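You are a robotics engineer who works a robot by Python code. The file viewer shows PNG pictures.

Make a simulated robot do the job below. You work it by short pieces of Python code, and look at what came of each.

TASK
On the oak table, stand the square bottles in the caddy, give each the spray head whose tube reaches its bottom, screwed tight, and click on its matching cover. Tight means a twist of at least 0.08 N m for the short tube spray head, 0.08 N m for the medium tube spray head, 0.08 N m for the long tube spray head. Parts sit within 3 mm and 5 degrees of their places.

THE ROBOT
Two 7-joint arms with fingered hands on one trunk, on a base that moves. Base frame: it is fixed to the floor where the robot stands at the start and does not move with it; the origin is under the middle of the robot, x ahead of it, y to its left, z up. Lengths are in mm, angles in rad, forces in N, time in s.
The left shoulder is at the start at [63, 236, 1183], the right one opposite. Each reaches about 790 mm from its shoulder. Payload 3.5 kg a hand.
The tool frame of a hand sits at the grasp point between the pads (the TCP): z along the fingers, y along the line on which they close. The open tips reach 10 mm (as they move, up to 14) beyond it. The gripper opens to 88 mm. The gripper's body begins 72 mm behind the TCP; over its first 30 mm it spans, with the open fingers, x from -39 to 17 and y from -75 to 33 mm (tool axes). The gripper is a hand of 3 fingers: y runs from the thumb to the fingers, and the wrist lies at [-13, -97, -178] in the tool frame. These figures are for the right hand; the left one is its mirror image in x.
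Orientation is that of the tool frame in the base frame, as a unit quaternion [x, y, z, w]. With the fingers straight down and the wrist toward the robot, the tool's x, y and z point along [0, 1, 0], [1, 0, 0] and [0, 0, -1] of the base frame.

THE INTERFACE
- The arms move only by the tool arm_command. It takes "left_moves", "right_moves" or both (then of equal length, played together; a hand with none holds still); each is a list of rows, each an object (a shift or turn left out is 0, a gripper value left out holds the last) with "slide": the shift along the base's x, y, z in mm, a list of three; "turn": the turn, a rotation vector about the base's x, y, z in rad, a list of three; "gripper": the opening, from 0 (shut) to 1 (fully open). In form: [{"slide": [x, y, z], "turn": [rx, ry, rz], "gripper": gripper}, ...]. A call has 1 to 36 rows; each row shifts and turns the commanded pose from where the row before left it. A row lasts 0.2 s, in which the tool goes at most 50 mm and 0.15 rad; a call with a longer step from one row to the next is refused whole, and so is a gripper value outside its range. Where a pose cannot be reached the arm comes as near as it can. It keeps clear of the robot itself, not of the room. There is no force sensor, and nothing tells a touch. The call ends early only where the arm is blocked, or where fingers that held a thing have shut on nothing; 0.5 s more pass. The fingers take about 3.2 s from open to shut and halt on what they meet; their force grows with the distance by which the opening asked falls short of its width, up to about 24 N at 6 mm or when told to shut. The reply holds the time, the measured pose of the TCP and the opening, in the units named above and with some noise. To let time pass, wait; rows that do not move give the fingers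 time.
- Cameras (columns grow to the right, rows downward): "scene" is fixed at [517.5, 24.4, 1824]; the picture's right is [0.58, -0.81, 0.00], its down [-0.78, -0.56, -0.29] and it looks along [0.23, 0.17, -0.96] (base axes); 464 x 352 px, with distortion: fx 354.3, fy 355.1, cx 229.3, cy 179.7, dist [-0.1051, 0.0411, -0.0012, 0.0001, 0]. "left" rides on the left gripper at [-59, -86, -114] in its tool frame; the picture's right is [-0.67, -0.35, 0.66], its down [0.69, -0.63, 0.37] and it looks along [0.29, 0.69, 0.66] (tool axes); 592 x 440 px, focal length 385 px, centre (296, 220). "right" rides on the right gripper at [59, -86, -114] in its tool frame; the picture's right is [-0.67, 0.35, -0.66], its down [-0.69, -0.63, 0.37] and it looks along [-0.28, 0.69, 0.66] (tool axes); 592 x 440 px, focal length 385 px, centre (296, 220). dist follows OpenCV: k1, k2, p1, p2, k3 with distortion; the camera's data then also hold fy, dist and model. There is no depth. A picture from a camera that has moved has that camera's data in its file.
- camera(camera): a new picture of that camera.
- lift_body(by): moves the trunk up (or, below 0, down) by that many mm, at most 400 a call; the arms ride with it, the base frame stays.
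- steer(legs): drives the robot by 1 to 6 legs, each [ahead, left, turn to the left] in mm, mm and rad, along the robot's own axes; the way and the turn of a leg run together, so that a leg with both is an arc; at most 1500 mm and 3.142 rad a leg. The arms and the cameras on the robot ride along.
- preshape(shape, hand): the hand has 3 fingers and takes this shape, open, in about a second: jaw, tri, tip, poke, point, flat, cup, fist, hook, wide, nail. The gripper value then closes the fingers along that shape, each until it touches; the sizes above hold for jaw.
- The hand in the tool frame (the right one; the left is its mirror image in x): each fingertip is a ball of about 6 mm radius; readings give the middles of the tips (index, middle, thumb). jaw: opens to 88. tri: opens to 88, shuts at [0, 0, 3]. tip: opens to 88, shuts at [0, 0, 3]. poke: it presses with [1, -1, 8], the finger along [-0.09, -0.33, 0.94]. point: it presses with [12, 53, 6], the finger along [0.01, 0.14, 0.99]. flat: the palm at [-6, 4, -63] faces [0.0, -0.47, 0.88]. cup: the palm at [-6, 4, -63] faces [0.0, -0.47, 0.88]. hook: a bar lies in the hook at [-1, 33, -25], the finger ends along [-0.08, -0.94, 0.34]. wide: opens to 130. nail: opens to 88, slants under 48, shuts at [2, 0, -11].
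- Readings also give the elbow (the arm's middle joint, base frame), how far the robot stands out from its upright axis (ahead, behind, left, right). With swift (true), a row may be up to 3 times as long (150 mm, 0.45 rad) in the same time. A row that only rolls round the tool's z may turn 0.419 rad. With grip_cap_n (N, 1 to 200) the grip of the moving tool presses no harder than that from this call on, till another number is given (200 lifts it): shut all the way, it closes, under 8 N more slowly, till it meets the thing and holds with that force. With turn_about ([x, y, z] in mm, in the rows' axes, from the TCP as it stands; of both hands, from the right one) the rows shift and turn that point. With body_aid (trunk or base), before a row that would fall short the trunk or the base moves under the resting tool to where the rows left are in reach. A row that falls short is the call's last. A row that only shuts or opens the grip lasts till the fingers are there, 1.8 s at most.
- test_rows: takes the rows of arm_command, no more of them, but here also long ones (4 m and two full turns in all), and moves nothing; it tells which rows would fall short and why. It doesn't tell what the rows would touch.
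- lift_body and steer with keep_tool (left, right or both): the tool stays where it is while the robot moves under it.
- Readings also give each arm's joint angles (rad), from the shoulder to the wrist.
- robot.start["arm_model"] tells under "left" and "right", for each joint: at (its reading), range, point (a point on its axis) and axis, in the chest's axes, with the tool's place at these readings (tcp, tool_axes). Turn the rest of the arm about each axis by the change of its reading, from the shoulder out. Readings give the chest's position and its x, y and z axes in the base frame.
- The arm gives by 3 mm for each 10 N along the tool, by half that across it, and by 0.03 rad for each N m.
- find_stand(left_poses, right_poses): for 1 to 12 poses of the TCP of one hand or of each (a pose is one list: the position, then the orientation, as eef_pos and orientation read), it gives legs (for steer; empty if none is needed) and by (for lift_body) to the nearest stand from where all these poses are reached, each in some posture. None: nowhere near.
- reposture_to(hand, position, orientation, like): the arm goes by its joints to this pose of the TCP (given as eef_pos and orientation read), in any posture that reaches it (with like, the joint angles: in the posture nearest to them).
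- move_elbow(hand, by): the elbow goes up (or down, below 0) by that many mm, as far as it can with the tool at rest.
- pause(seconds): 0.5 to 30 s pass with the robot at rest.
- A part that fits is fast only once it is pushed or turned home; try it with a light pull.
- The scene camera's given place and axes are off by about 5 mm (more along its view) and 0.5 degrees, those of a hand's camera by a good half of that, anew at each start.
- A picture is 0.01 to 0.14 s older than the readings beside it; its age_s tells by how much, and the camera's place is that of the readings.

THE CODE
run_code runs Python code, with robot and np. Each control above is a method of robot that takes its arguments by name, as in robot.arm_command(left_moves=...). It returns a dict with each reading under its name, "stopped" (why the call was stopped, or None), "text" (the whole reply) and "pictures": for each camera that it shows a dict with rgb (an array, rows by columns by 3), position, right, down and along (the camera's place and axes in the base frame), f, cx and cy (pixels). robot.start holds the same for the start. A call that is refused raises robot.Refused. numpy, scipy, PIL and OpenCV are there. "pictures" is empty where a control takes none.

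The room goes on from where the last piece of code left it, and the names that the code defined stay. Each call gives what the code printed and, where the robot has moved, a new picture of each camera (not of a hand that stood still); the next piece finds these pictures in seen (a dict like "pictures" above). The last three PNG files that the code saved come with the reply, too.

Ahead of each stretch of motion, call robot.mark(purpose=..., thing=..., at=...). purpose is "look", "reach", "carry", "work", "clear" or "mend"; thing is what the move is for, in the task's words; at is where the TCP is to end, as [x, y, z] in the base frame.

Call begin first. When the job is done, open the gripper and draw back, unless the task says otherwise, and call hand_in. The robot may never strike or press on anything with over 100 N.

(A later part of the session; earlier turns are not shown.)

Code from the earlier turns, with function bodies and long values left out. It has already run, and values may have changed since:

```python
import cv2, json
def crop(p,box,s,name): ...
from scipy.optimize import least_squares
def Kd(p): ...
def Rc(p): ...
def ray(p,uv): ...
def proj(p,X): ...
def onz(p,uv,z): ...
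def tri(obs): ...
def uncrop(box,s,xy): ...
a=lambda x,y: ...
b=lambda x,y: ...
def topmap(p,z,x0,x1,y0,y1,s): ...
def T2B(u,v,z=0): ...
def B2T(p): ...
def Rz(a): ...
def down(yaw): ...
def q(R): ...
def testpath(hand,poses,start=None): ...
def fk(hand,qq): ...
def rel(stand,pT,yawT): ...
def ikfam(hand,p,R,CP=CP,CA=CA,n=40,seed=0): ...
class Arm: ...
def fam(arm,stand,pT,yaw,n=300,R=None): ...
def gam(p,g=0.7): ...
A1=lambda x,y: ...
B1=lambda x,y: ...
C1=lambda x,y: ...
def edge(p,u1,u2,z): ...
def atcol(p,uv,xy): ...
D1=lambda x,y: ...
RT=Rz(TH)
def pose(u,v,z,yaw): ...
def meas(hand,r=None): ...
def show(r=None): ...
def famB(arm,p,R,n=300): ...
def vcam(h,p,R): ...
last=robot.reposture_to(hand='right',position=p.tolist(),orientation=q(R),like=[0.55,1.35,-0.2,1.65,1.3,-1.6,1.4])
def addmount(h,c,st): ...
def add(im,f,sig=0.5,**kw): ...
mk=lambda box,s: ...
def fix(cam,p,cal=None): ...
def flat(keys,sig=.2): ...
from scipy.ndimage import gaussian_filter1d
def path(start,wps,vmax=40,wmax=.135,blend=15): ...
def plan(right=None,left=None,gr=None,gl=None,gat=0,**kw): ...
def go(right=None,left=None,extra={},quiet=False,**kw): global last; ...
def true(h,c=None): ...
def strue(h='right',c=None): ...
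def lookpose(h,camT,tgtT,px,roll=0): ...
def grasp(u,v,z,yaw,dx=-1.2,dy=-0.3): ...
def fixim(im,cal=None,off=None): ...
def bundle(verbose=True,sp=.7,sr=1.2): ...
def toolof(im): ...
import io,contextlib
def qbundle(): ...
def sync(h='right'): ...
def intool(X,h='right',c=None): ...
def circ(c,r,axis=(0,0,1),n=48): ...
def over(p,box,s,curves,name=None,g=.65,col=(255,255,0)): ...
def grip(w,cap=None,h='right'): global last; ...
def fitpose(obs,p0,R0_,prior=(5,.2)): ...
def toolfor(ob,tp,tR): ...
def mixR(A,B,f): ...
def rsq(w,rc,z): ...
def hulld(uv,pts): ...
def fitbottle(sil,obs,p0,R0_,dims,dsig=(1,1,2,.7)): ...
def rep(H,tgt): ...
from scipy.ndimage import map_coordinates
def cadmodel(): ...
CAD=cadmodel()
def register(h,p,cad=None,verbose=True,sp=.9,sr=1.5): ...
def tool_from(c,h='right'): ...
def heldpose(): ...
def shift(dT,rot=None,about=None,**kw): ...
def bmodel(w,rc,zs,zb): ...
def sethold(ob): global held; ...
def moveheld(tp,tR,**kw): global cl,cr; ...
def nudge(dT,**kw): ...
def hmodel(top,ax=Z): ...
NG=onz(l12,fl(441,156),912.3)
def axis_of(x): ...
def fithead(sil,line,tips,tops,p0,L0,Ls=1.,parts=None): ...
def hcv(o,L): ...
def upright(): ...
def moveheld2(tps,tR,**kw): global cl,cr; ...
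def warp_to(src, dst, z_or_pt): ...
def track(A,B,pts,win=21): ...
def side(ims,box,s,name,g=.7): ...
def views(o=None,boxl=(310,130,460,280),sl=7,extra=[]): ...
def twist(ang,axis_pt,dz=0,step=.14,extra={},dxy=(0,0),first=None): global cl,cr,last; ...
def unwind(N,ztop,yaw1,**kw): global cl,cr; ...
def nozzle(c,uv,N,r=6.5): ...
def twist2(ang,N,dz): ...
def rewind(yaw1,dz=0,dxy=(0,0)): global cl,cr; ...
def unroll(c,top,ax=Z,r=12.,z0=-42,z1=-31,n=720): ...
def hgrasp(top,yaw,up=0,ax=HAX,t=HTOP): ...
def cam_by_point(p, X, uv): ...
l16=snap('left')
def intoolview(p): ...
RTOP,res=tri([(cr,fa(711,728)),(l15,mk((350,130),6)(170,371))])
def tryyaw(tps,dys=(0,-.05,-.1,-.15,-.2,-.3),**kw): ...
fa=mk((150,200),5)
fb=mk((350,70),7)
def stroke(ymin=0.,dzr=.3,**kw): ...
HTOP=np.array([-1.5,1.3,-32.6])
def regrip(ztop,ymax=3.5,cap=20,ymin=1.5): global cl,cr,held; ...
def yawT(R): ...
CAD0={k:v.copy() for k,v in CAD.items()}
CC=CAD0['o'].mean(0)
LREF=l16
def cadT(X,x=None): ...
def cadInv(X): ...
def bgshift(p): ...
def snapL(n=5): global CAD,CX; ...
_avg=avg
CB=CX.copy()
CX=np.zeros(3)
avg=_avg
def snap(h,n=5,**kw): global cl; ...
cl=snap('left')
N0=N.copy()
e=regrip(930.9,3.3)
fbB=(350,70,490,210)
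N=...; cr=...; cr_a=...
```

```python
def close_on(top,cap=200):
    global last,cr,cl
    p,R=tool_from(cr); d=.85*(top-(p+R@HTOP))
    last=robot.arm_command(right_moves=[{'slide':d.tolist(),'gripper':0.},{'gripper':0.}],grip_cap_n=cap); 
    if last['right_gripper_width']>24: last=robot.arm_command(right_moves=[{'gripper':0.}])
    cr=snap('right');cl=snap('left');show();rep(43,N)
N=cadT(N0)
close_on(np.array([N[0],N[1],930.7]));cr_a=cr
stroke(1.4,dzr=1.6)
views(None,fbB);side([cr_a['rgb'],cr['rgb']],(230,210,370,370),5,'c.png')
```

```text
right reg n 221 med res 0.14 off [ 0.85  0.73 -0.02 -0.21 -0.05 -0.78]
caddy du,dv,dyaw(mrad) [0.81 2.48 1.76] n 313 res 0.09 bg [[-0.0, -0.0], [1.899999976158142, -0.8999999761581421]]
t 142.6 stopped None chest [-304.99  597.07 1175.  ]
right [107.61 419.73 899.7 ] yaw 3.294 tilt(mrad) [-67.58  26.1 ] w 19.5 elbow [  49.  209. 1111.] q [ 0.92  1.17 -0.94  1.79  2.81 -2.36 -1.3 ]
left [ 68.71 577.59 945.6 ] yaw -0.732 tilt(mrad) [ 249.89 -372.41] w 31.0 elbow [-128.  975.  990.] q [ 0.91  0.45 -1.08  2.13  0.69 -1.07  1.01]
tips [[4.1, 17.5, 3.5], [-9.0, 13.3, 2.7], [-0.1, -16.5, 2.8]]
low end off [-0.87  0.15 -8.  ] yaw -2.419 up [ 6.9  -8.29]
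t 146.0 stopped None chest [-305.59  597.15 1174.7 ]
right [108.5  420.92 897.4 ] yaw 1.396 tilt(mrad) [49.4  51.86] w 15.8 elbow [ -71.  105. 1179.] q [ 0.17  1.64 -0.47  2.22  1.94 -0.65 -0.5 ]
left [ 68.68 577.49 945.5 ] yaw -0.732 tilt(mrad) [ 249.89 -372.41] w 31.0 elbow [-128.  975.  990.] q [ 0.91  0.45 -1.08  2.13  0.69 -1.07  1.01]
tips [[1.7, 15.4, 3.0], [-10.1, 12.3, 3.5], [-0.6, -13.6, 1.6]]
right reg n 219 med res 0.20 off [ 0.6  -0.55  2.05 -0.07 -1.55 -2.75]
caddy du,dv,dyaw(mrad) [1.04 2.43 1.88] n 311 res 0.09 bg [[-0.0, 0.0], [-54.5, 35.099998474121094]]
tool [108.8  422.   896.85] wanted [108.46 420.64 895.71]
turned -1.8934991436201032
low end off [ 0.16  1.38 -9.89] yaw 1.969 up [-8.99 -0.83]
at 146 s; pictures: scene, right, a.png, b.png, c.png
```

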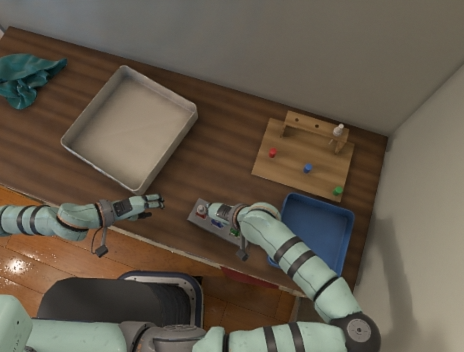

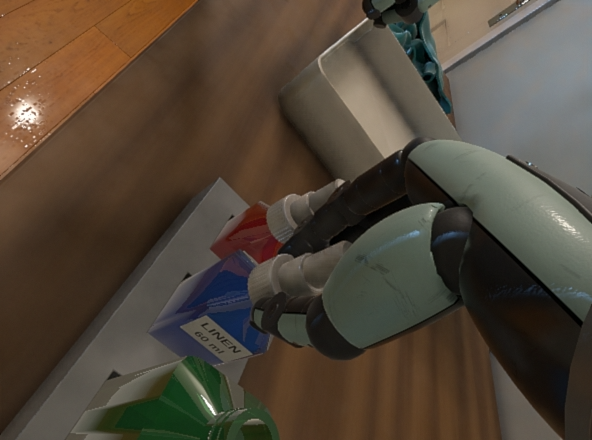

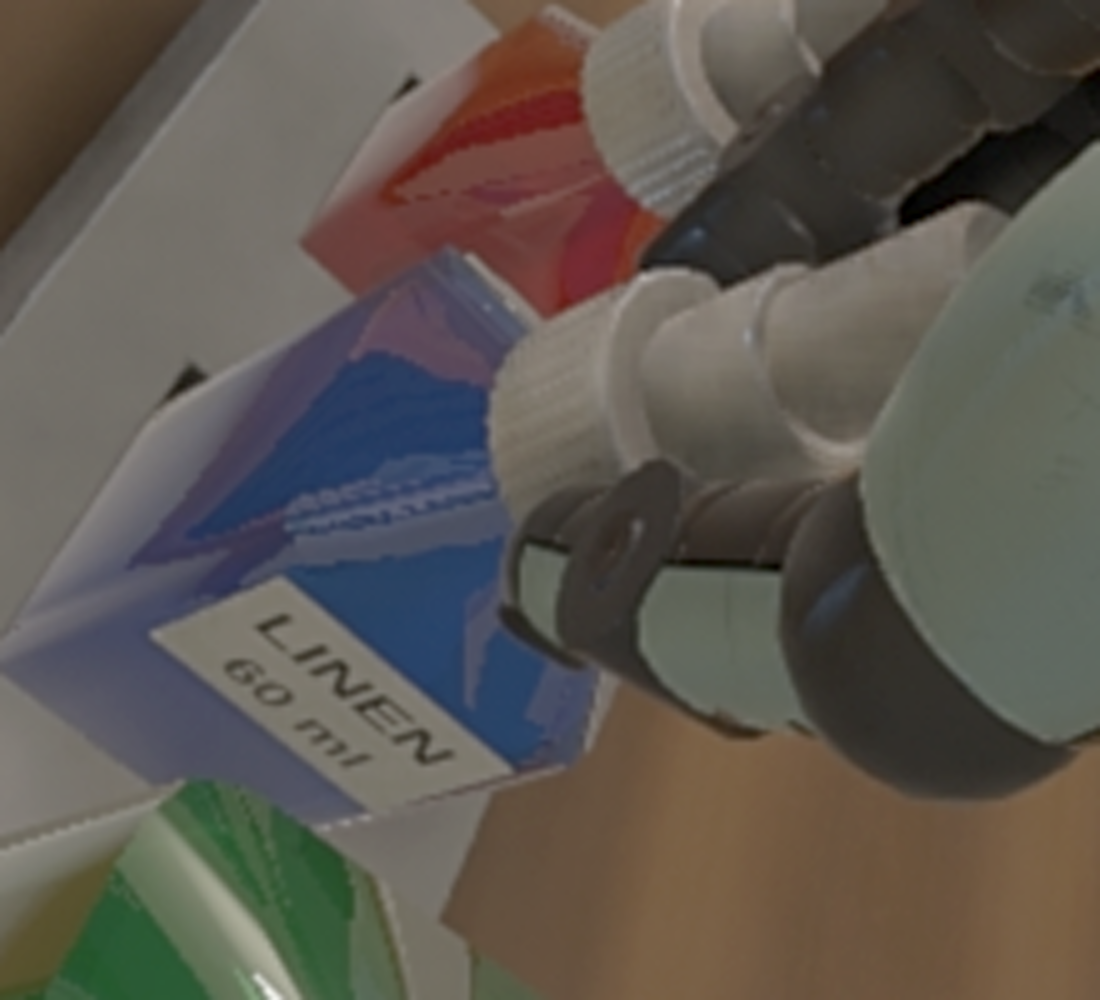

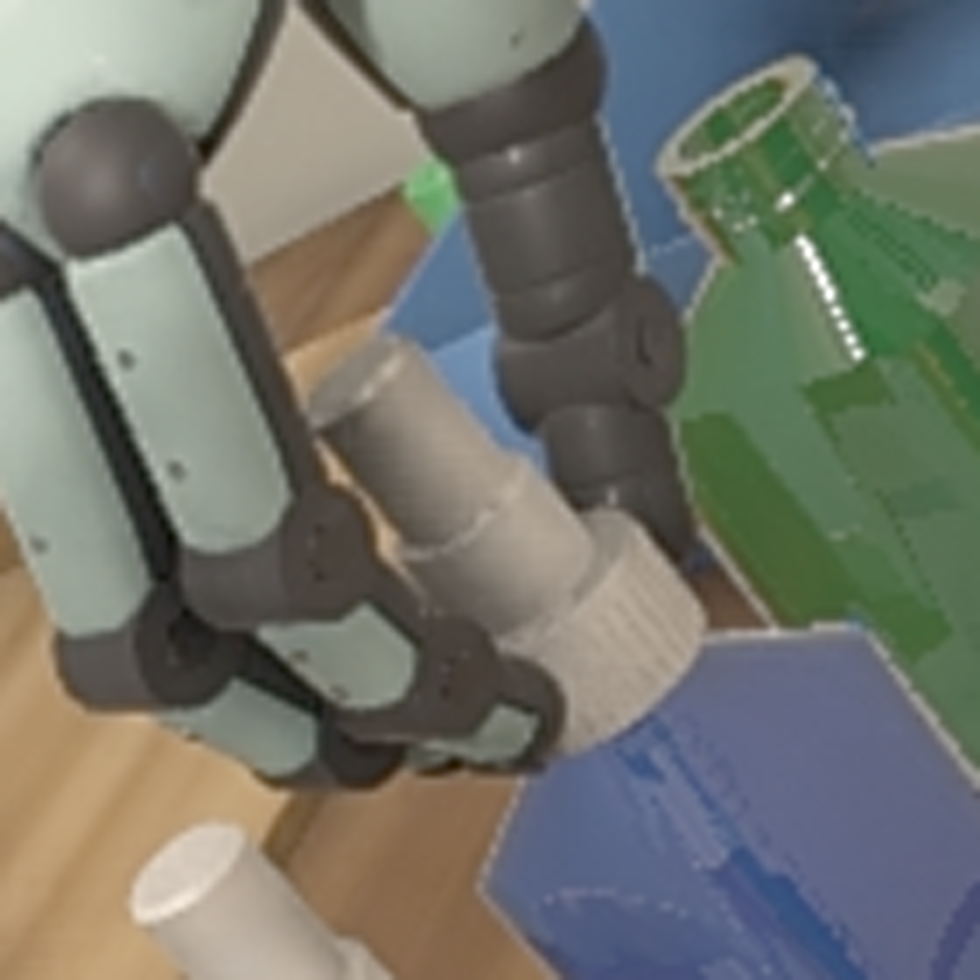

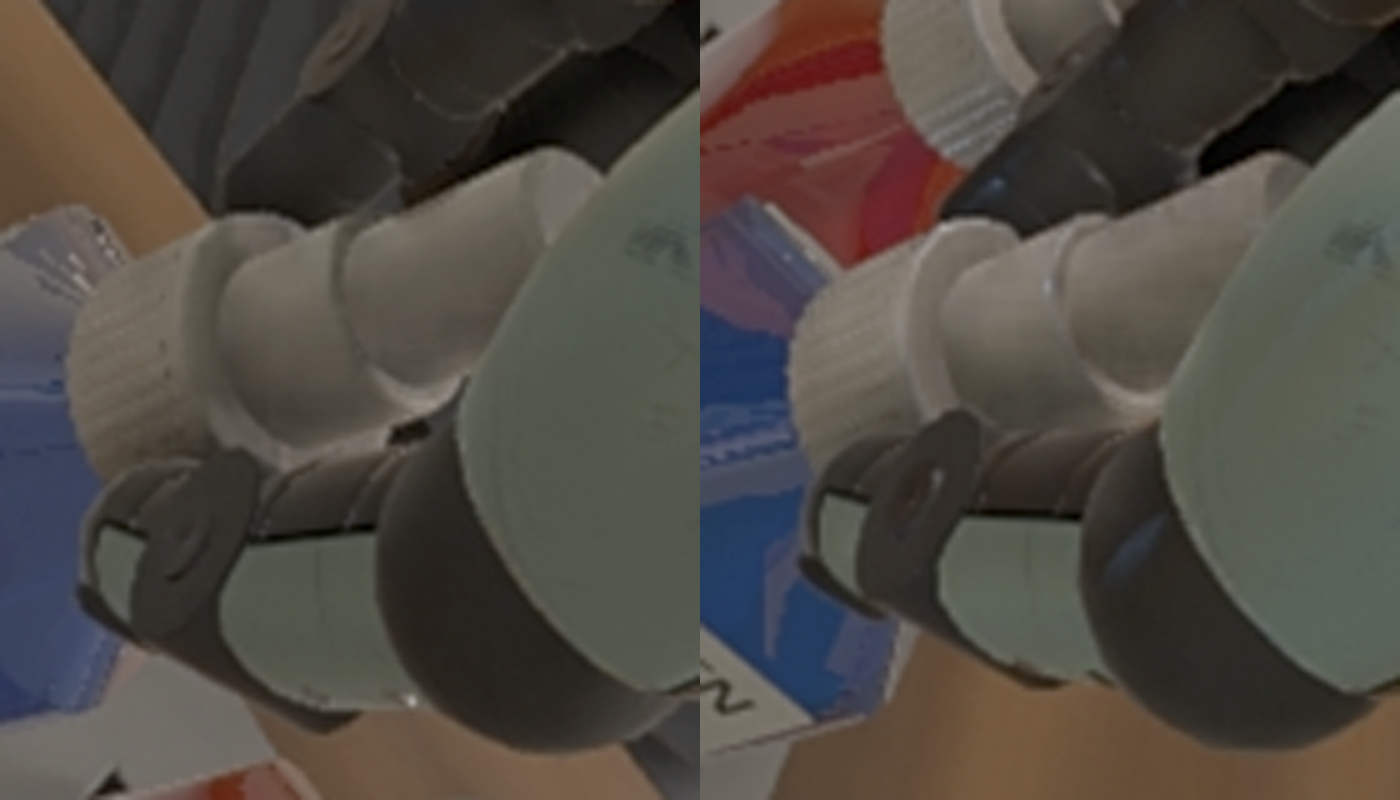

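```python
N=cadT(N0)
stroke(.6,dzr=.5)
over(cl,fbB,6,[],'c.png')
N=cadT(N0)
if abs(CX[2])<30:
    e=regrip(929.3,2.6)
views(None,fbB)
```

```text
t 148.0 stopped None chest [-306.12  596.79 1175.2 ]
right [109.19 421.13 897.  ] yaw 0.602 tilt(mrad) [64.69  7.16] w 16.2 elbow [ -89.   98. 1134.] q [-0.01  1.48 -0.31  2.48  0.9  -1.03  1.16]
left [ 68.4  577.58 945.8 ] yaw -0.734 tilt(mrad) [ 249.29 -371.08] w 31.0 elbow [-125.  975.  988.] q [ 0.91  0.45 -1.08  2.13  0.69 -1.07  1.01]
tips [[2.4, 14.3, 2.0], [-10.4, 13.1, 3.3], [-3.3, -13.6, 2.7]]
right reg n 254 med res 0.23 off [ 2.18 -1.05  0.46  1.29 -0.85 -0.63]
caddy du,dv,dyaw(mrad) [0.91 2.53 1.87] n 311 res 0.07 bg [[0.699999988079071, 0.20000000298023224], [-10.699999809265137, 7.300000190734863]]
tool [110.81 421.52 896.6 ] wanted [109.61 421.04 896.45]
turned -0.7986672775281939
low end off [  1.11   0.98 -10.15] yaw 1.175 up [-3.1  -0.27]
t 149.2 stopped None chest [-305.    596.34 1177.  ]
right [109.24 420.28 895.1 ] yaw 0.603 tilt(mrad) [67.91  4.8 ] w 36.6 elbow [ -91.   99. 1136.] q [-0.01  1.48 -0.31  2.48  0.89 -1.03  1.16]
left [ 68.59 577.52 945.7 ] yaw -0.734 tilt(mrad) [ 249.29 -371.08] w 31.0 elbow [-126.  978.  992.] q [ 0.91  0.45 -1.08  2.13  0.69 -1.07  1.01]
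tips [[5.1, 24.7, 2.5], [-10.0, 23.4, 3.8], [-0.7, -25.1, 2.0]]
right reg n 252 med res 0.24 off [ 0.91 -0.5  -0.83  1.19 -1.98 -1.22]
t 152.6 stopped None chest [-304.22  597.88 1175.4 ]
right [107.61 418.68 896.8 ] yaw 2.600 tilt(mrad) [-35.58  59.1 ] w 36.5 elbow [   9.  163. 1114.] q [ 0.68  1.31 -0.74  1.84  2.62 -1.83 -1.18]
left [ 68.84 577.65 945.5 ] yaw -0.732 tilt(mrad) [ 249.89 -372.41] w 31.0 elbow [-126.  978.  992.] q [ 0.91  0.45 -1.08  2.13  0.69 -1.07  1.01]
tips [[5.1, 23.3, 3.0], [-10.0, 23.4, 3.8], [0.4, -24.1, 1.9]]
right reg n 233 med res 0.29 off [ 0.52  1.71  1.1   0.74 -0.38  0.35]
caddy du,dv,dyaw(mrad) [0.69 2.14 1.55] n 312 res 0.08 bg [[0.20000000298023224, -0.0]]
top in tool [ -1.53   0.83 -33.9 ]
at 153 s; pictures: scene, right, c.png, a.png, b.png
```

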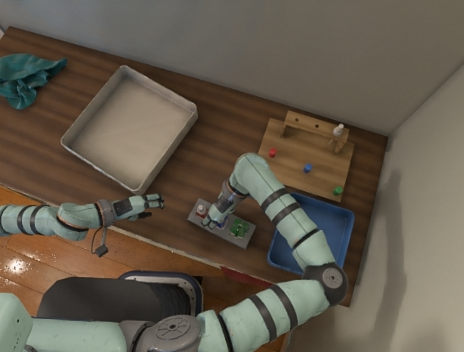

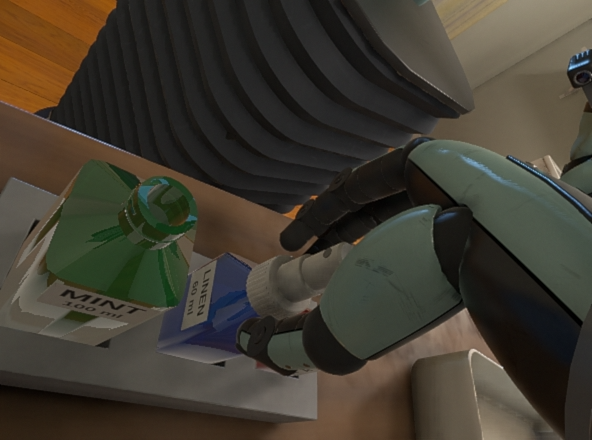

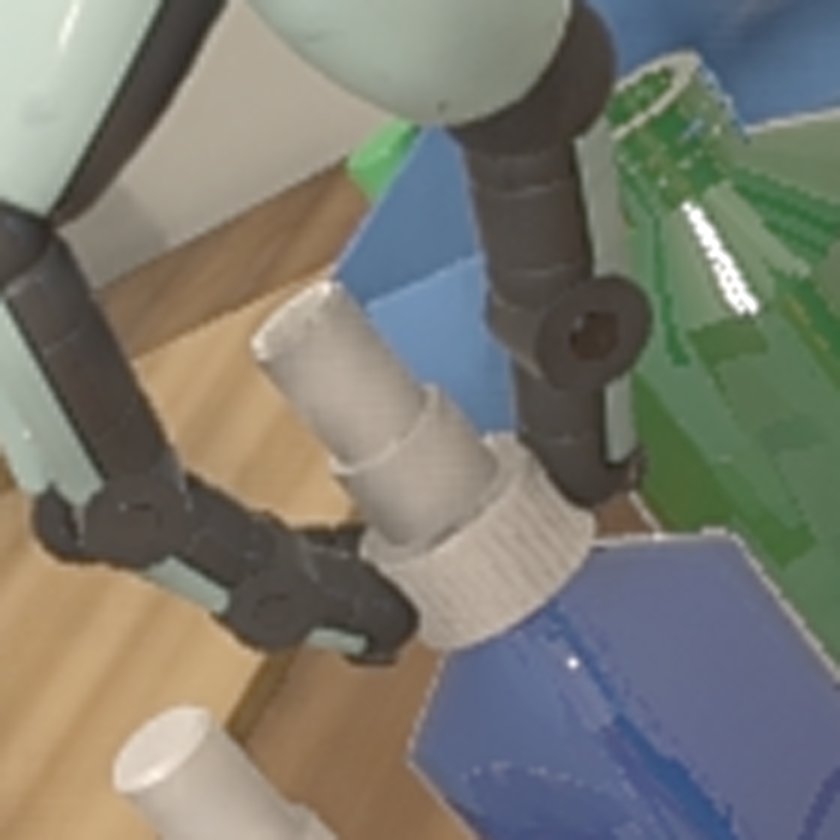

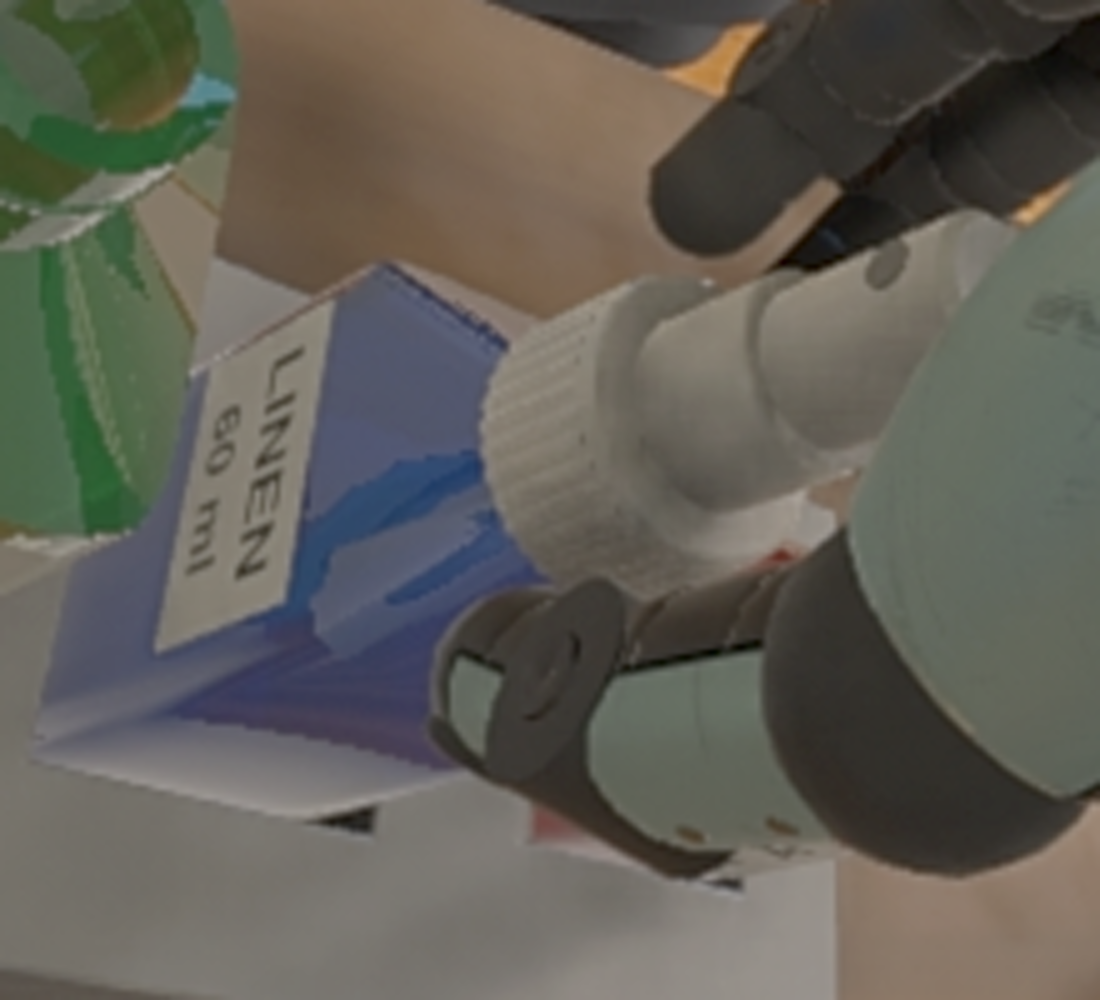

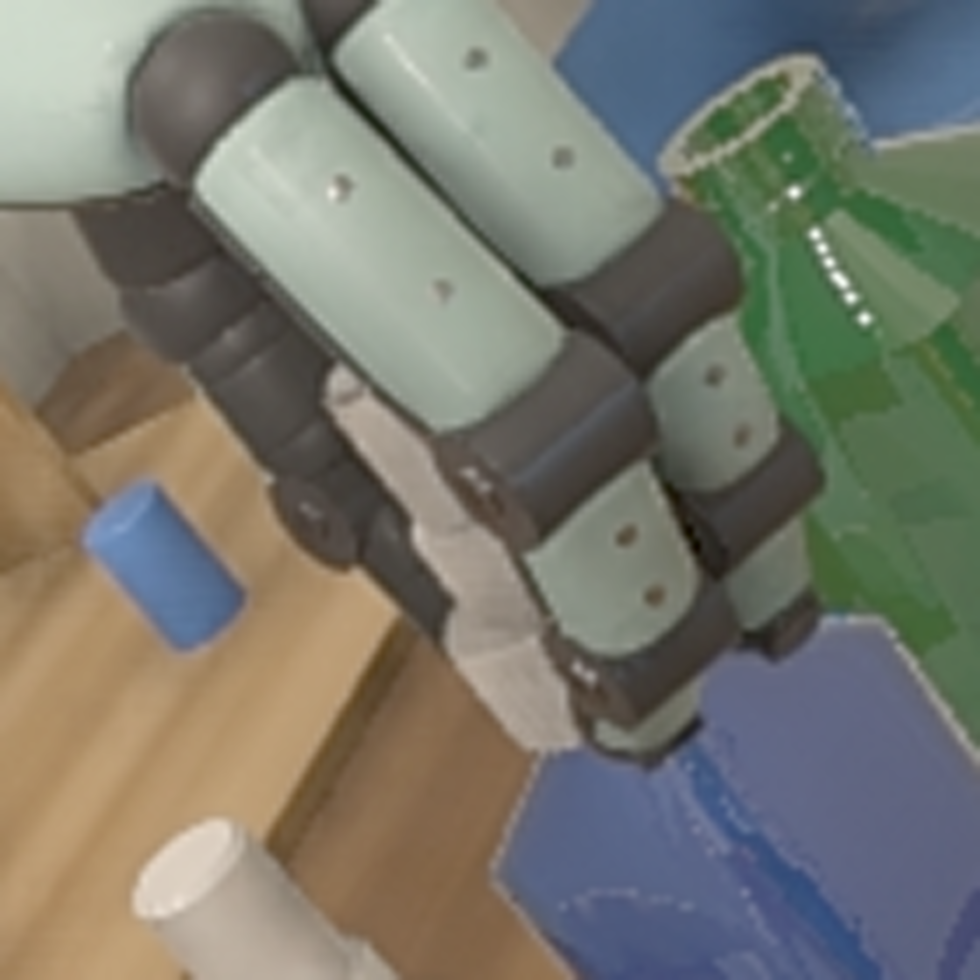

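```python
N=cadT(N0);print('nozzle',nozzle(cr,fa(887,264),N))
grip(0,200);cr=snap('right');cr_a=cr
stroke(1.6,dzr=2.5)
views(None,fbB);side([cr_a['rgb'],cr['rgb']],(230,210,370,370),5,'c.png')
```

```text
nozzle (-1.92, 924.5)
t 154.5 stopped None chest [-304.41  597.63 1175.4 ]
right [107.52 418.4  897.1 ] yaw 2.596 tilt(mrad) [-32.88  58.06] w 17.5 elbow [   6.  160. 1115.] q [ 0.68  1.31 -0.74  1.84  2.62 -1.83 -1.18]
left [ 68.78 577.46 945.6 ] yaw -0.732 tilt(mrad) [ 249.89 -372.41] w 31.0 elbow [-126.  978.  992.] q [ 0.91  0.45 -1.08  2.13  0.69 -1.07  1.01]
tips [[4.0, 11.7, 3.4], [-8.3, 12.7, 3.3], [-0.3, -16.2, 2.2]]
right reg n 202 med res 0.20 off [ 1.84  0.51  0.26  0.34  1.62 -2.24]
t 156.8 stopped None chest [-304.95  596.85 1174.  ]
right [108.15 420.82 895.9 ] yaw 1.605 tilt(mrad) [31.84 58.33] w 15.9 elbow [ -61.  112. 1164.] q [ 0.27  1.58 -0.52  2.13  2.17 -0.84 -0.77]
left [ 68.46 577.45 945.7 ] yaw -0.734 tilt(mrad) [ 249.68 -372.8 ] w 31.0 elbow [-126.  978.  992.] q [ 0.91  0.45 -1.08  2.13  0.69 -1.07  1.01]
tips [[4.0, 11.7, 3.4], [-9.4, 11.8, 3.8], [-0.3, -16.2, 2.2]]
right reg n 197 med res 0.27 off [ 1.22  1.08  0.64 -0.85 -1.26 -1.91]
caddy du,dv,dyaw(mrad) [1.05 2.64 1.81] n 313 res 0.09 bg [[-0.10000000149011612, 0.0]]
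tool [109.21 422.01 894.85] wanted [108.51 419.86 893.84]
turned -0.9966737050648997
low end off [  0.52   2.   -11.89] yaw 2.176 up [-5.35 -0.74]
at 157 s; pictures: scene, right, a.png, b.png, c.png
```

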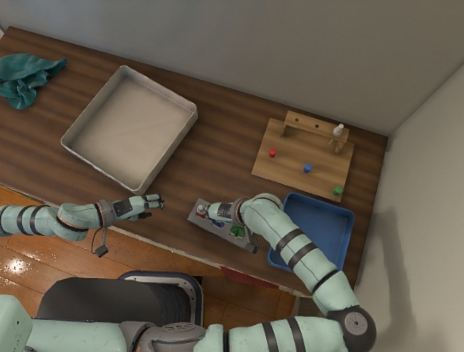

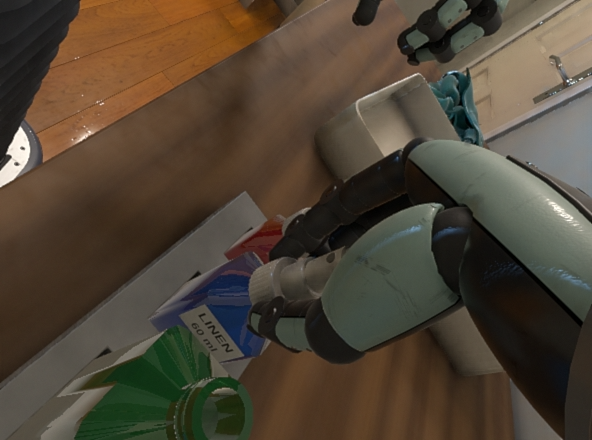

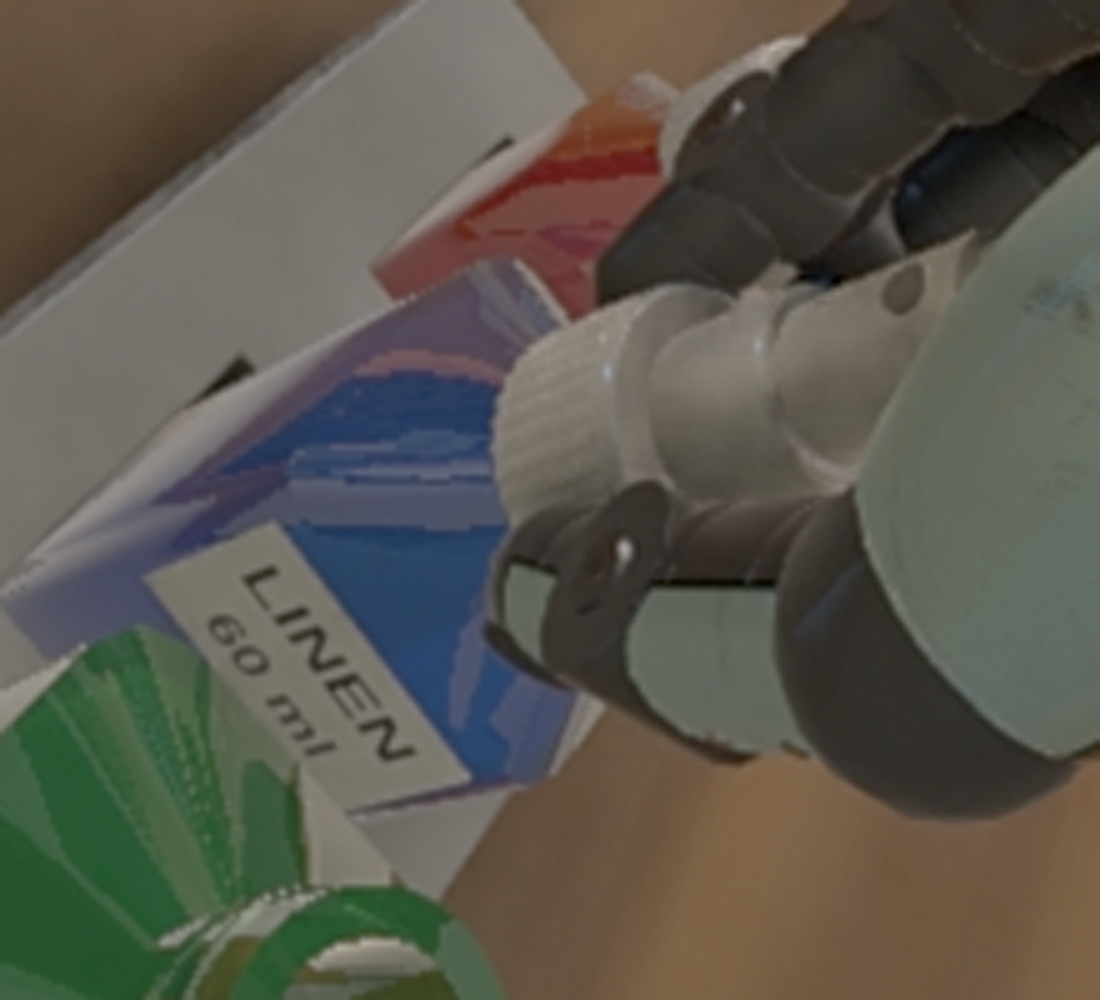

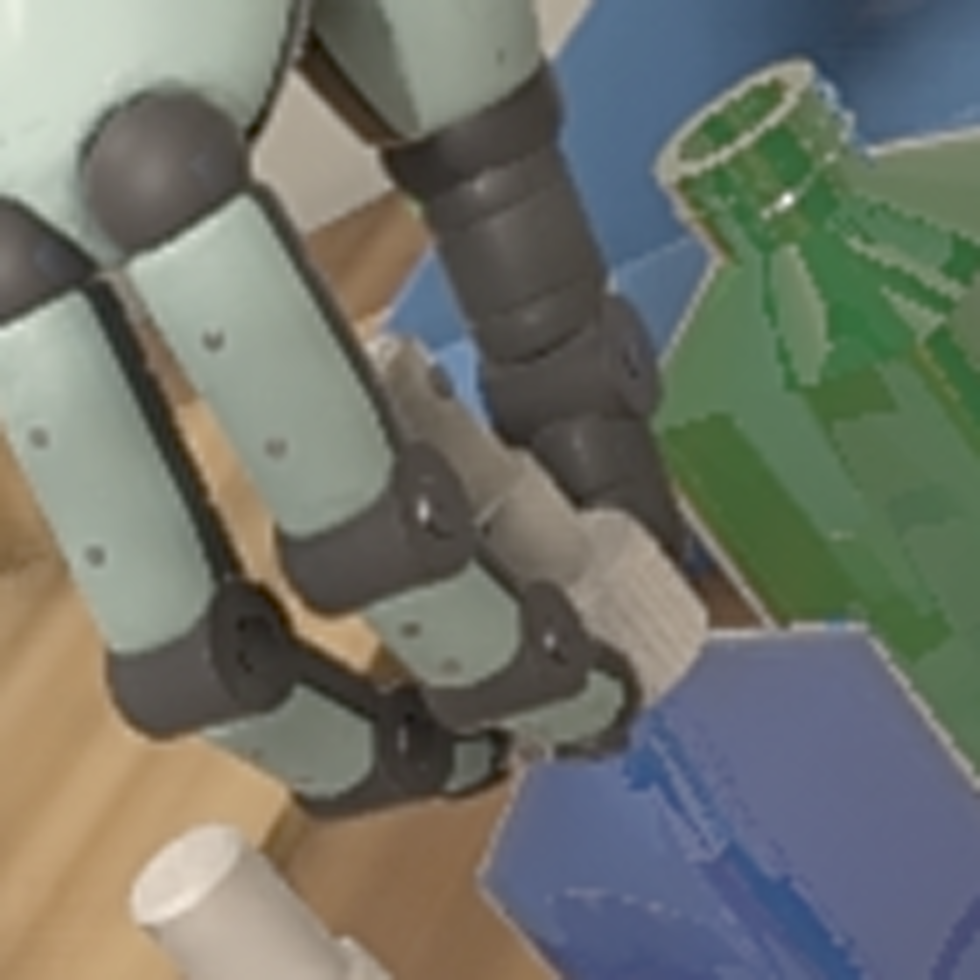

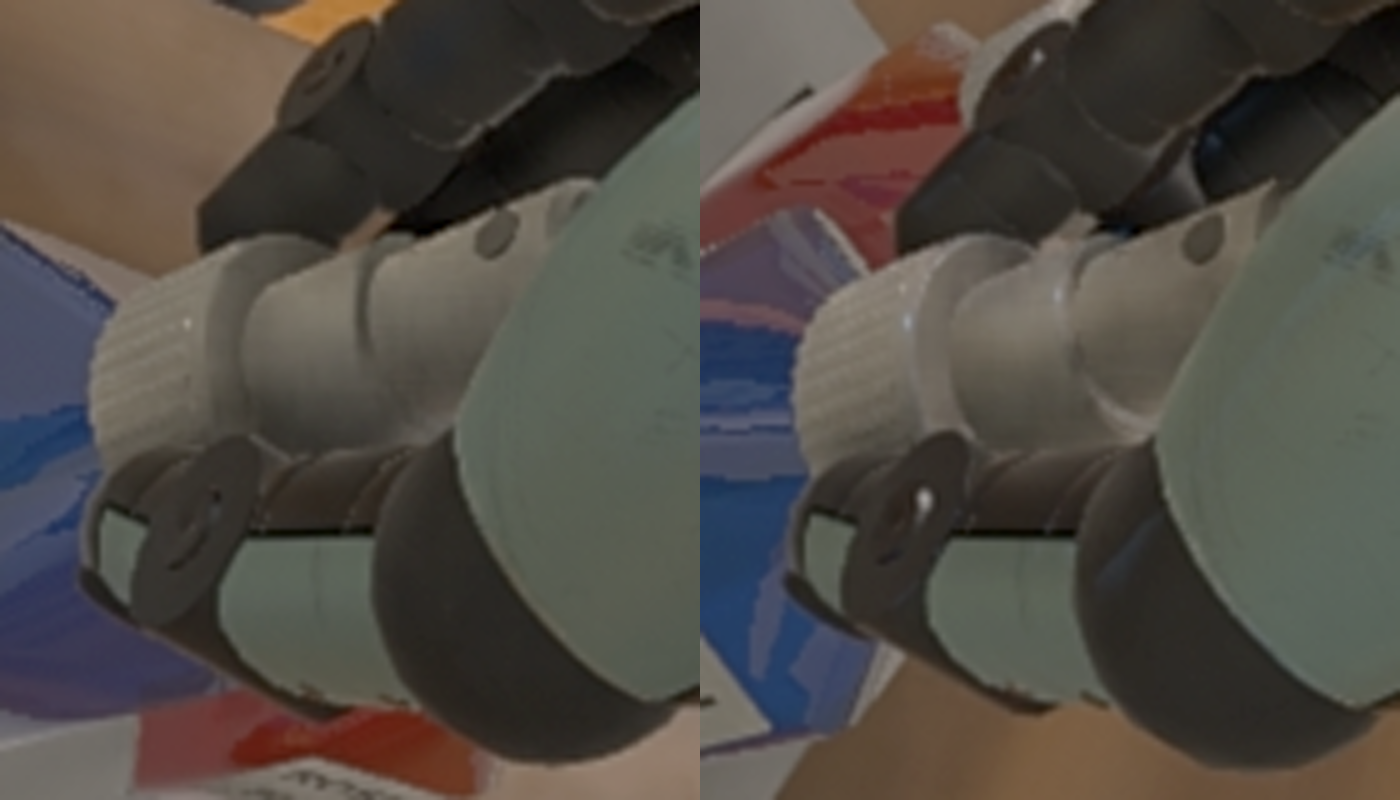

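```python
N=cadT(N0);cr_a=cr
stroke(.6,dzr=.4)
views(None,fbB);side([cr_a['rgb'],cr['rgb']],(230,210,370,370),5,'c.png')
```

```text
t 159.1 stopped None chest [-305.25  597.25 1176.3 ]
right [108.89 418.09 896.2 ] yaw 0.604 tilt(mrad) [67.06 10.45] w 15.2 elbow [ -88.   99. 1147.] q [ 0.01  1.53 -0.35  2.48  0.85 -0.98  1.2 ]
left [ 68.61 577.93 945.7 ] yaw -0.734 tilt(mrad) [ 247.45 -371.64] w 31.0 elbow [-126.  974.  991.] q [ 0.91  0.45 -1.08  2.13  0.69 -1.07  1.01]
tips [[7.2, 10.8, 2.0], [-9.0, 13.7, 2.8], [-4.3, -14.6, 0.6]]
right reg n 258 med res 0.22 off [ 1.44 -0.9   0.89  1.54 -1.58 -1.25]
caddy du,dv,dyaw(mrad) [0.81 2.1  1.38] n 313 res 0.09 bg [[0.8999999761581421, 0.0], [-19.5, 13.100000381469727]]
tool [109.64 419.75 894.86] wanted [109.78 421.21 894.45]
turned -1.0045760596861855
low end off [ -0.09  -0.97 -11.89] yaw 1.176 up [-2.14 -2.48]
at 159 s; pictures: scene, right, a.png, b.png, c.png
```

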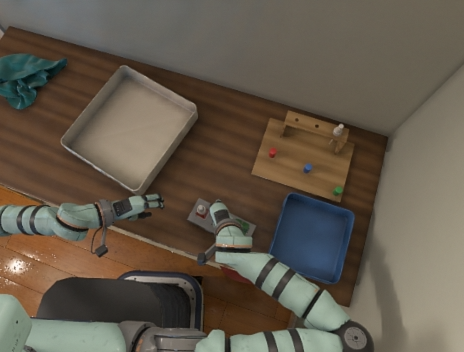

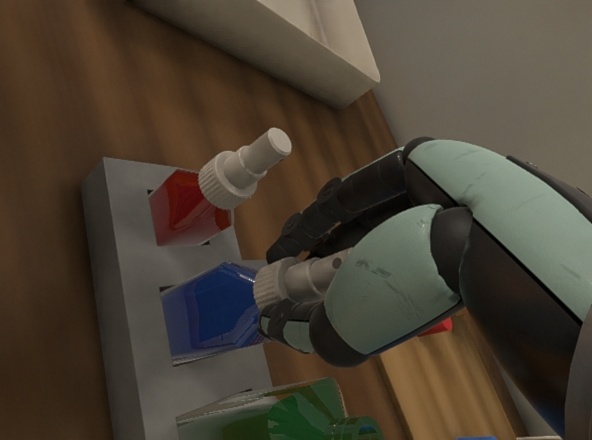

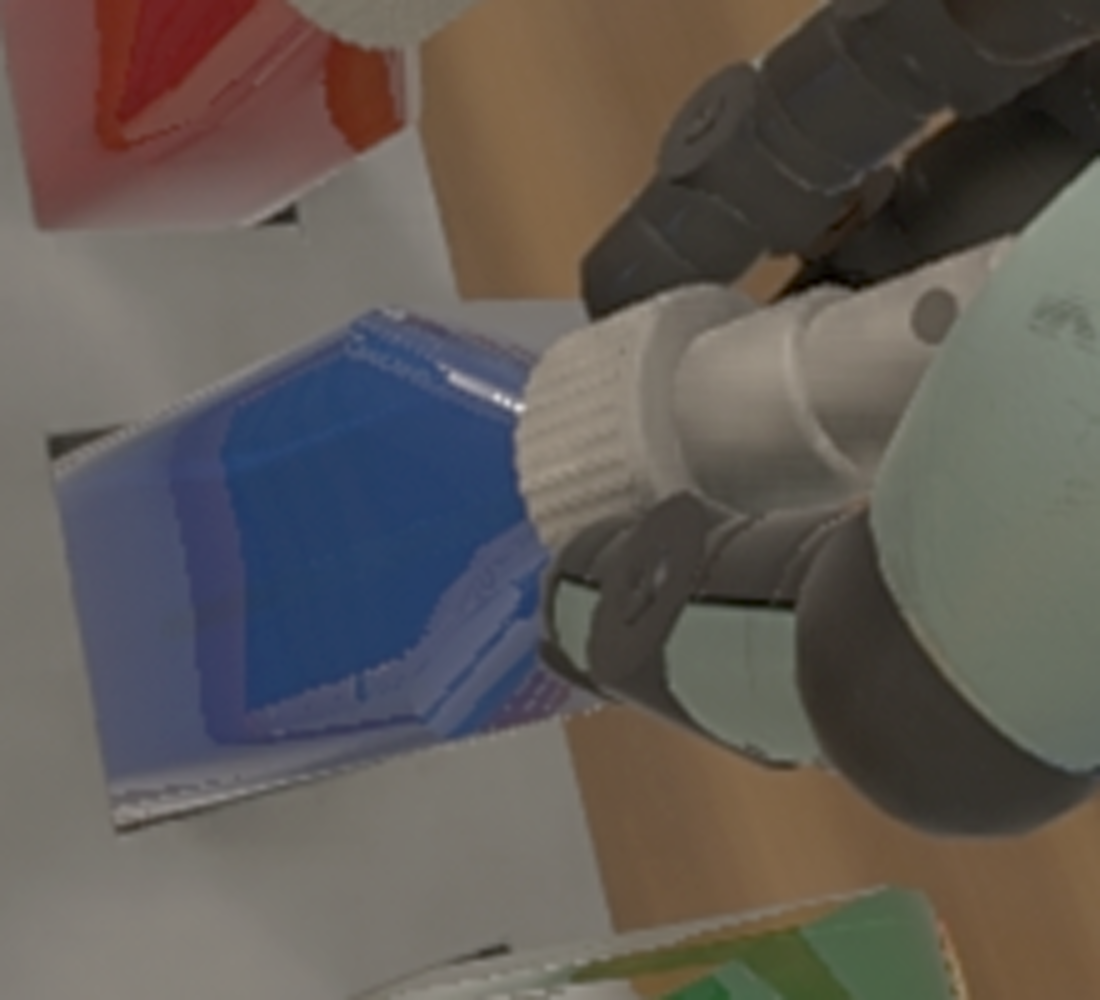

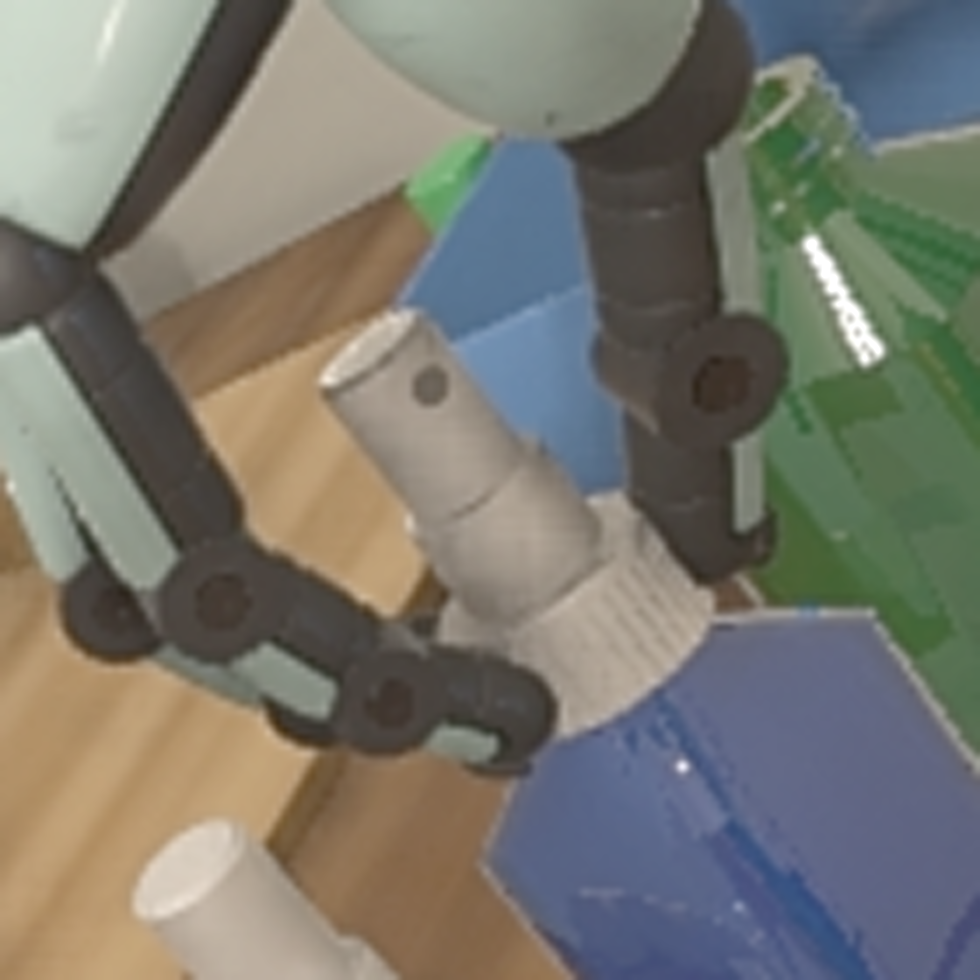

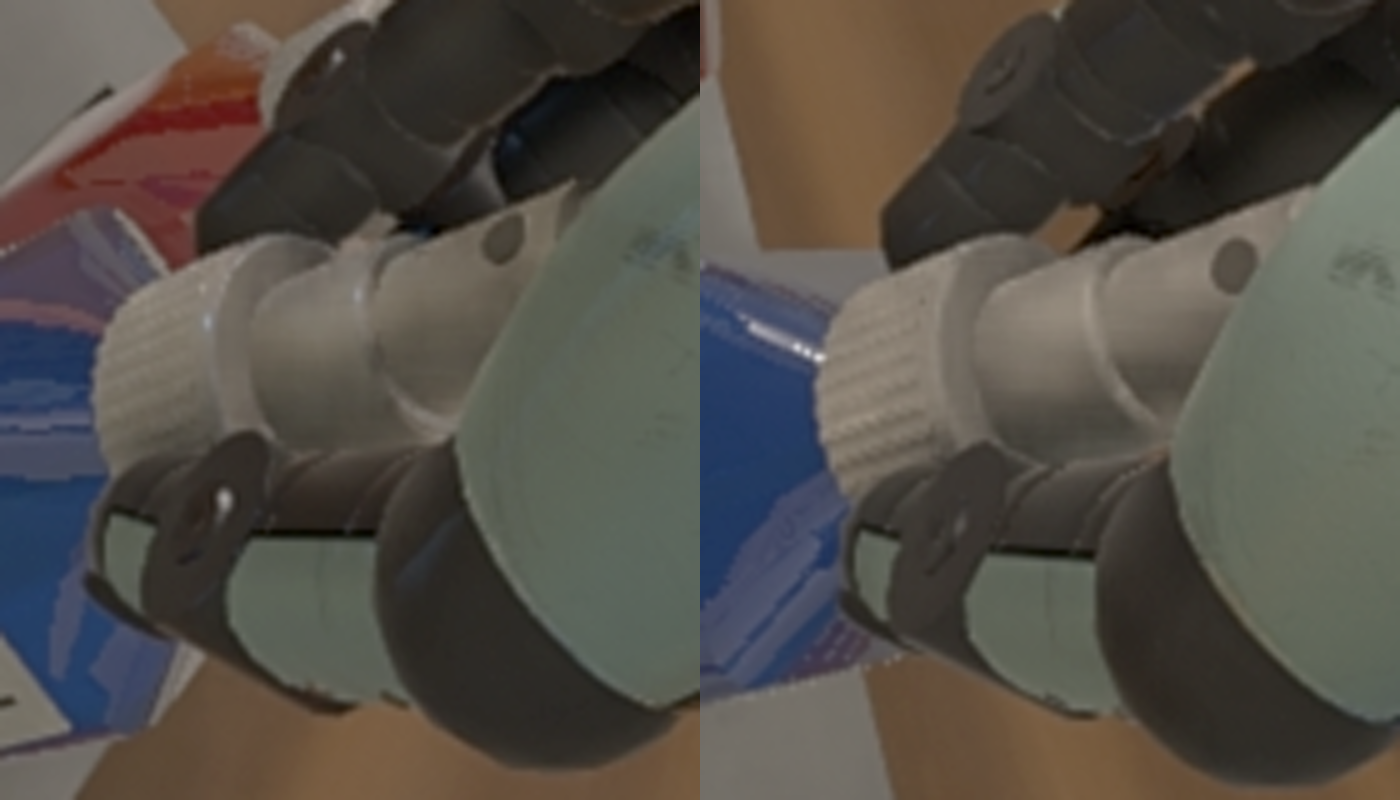

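```python
def nozL(c,box,N,zt):
    # azimuth of the nozzle dot from the left camera, relative to the head's own top
    pass
print('nozzle',nozzle(cl,fb(430,385),onz(cl,fb(368,347),930.5)))
cr_a=cr;cl_a=cl
o=heldpose();twist(-.17,cadT(N0),dz=-.5,step=.07)
side([cl_a['rgb'],cl['rgb']],(380,100,490,210),7,'b.png');side([cr_a['rgb'],cr['rgb']],(230,210,370,370),5,'c.png')
```

```text
nozzle (2.63, 925.4)
t 160.3 stopped None chest [-305.48  597.53 1176.7 ]
right [108.86 418.31 895.9 ] yaw 0.441 tilt(mrad) [65.28 -0.91] w 15.1 elbow [ -95.  104. 1110.] q [ 0.01  1.39 -0.32  2.51  0.86 -1.25  1.37]
left [ 68.54 578.06 945.6 ] yaw -0.732 tilt(mrad) [ 247.65 -371.24] w 31.0 elbow [-126.  975.  990.] q [ 0.91  0.45 -1.08  2.13  0.69 -1.07  1.01]
tips [[8.2, 9.9, 1.8], [-9.0, 13.7, 2.8], [-3.8, -13.8, 1.4]]
right reg n 279 med res 0.27 off [ 1.81  0.29 -0.01  0.95 -1.64 -0.54]
caddy du,dv,dyaw(mrad) [0.96 1.99 0.82] n 313 res 0.09 bg [[0.4000000059604645, 0.0], [-8.600000381469727, 6.099999904632568]]
tool [109.72 419.69 894.48] wanted [109.67 419.71 894.36]
at 160 s; pictures: scene, right, b.png, c.png
```

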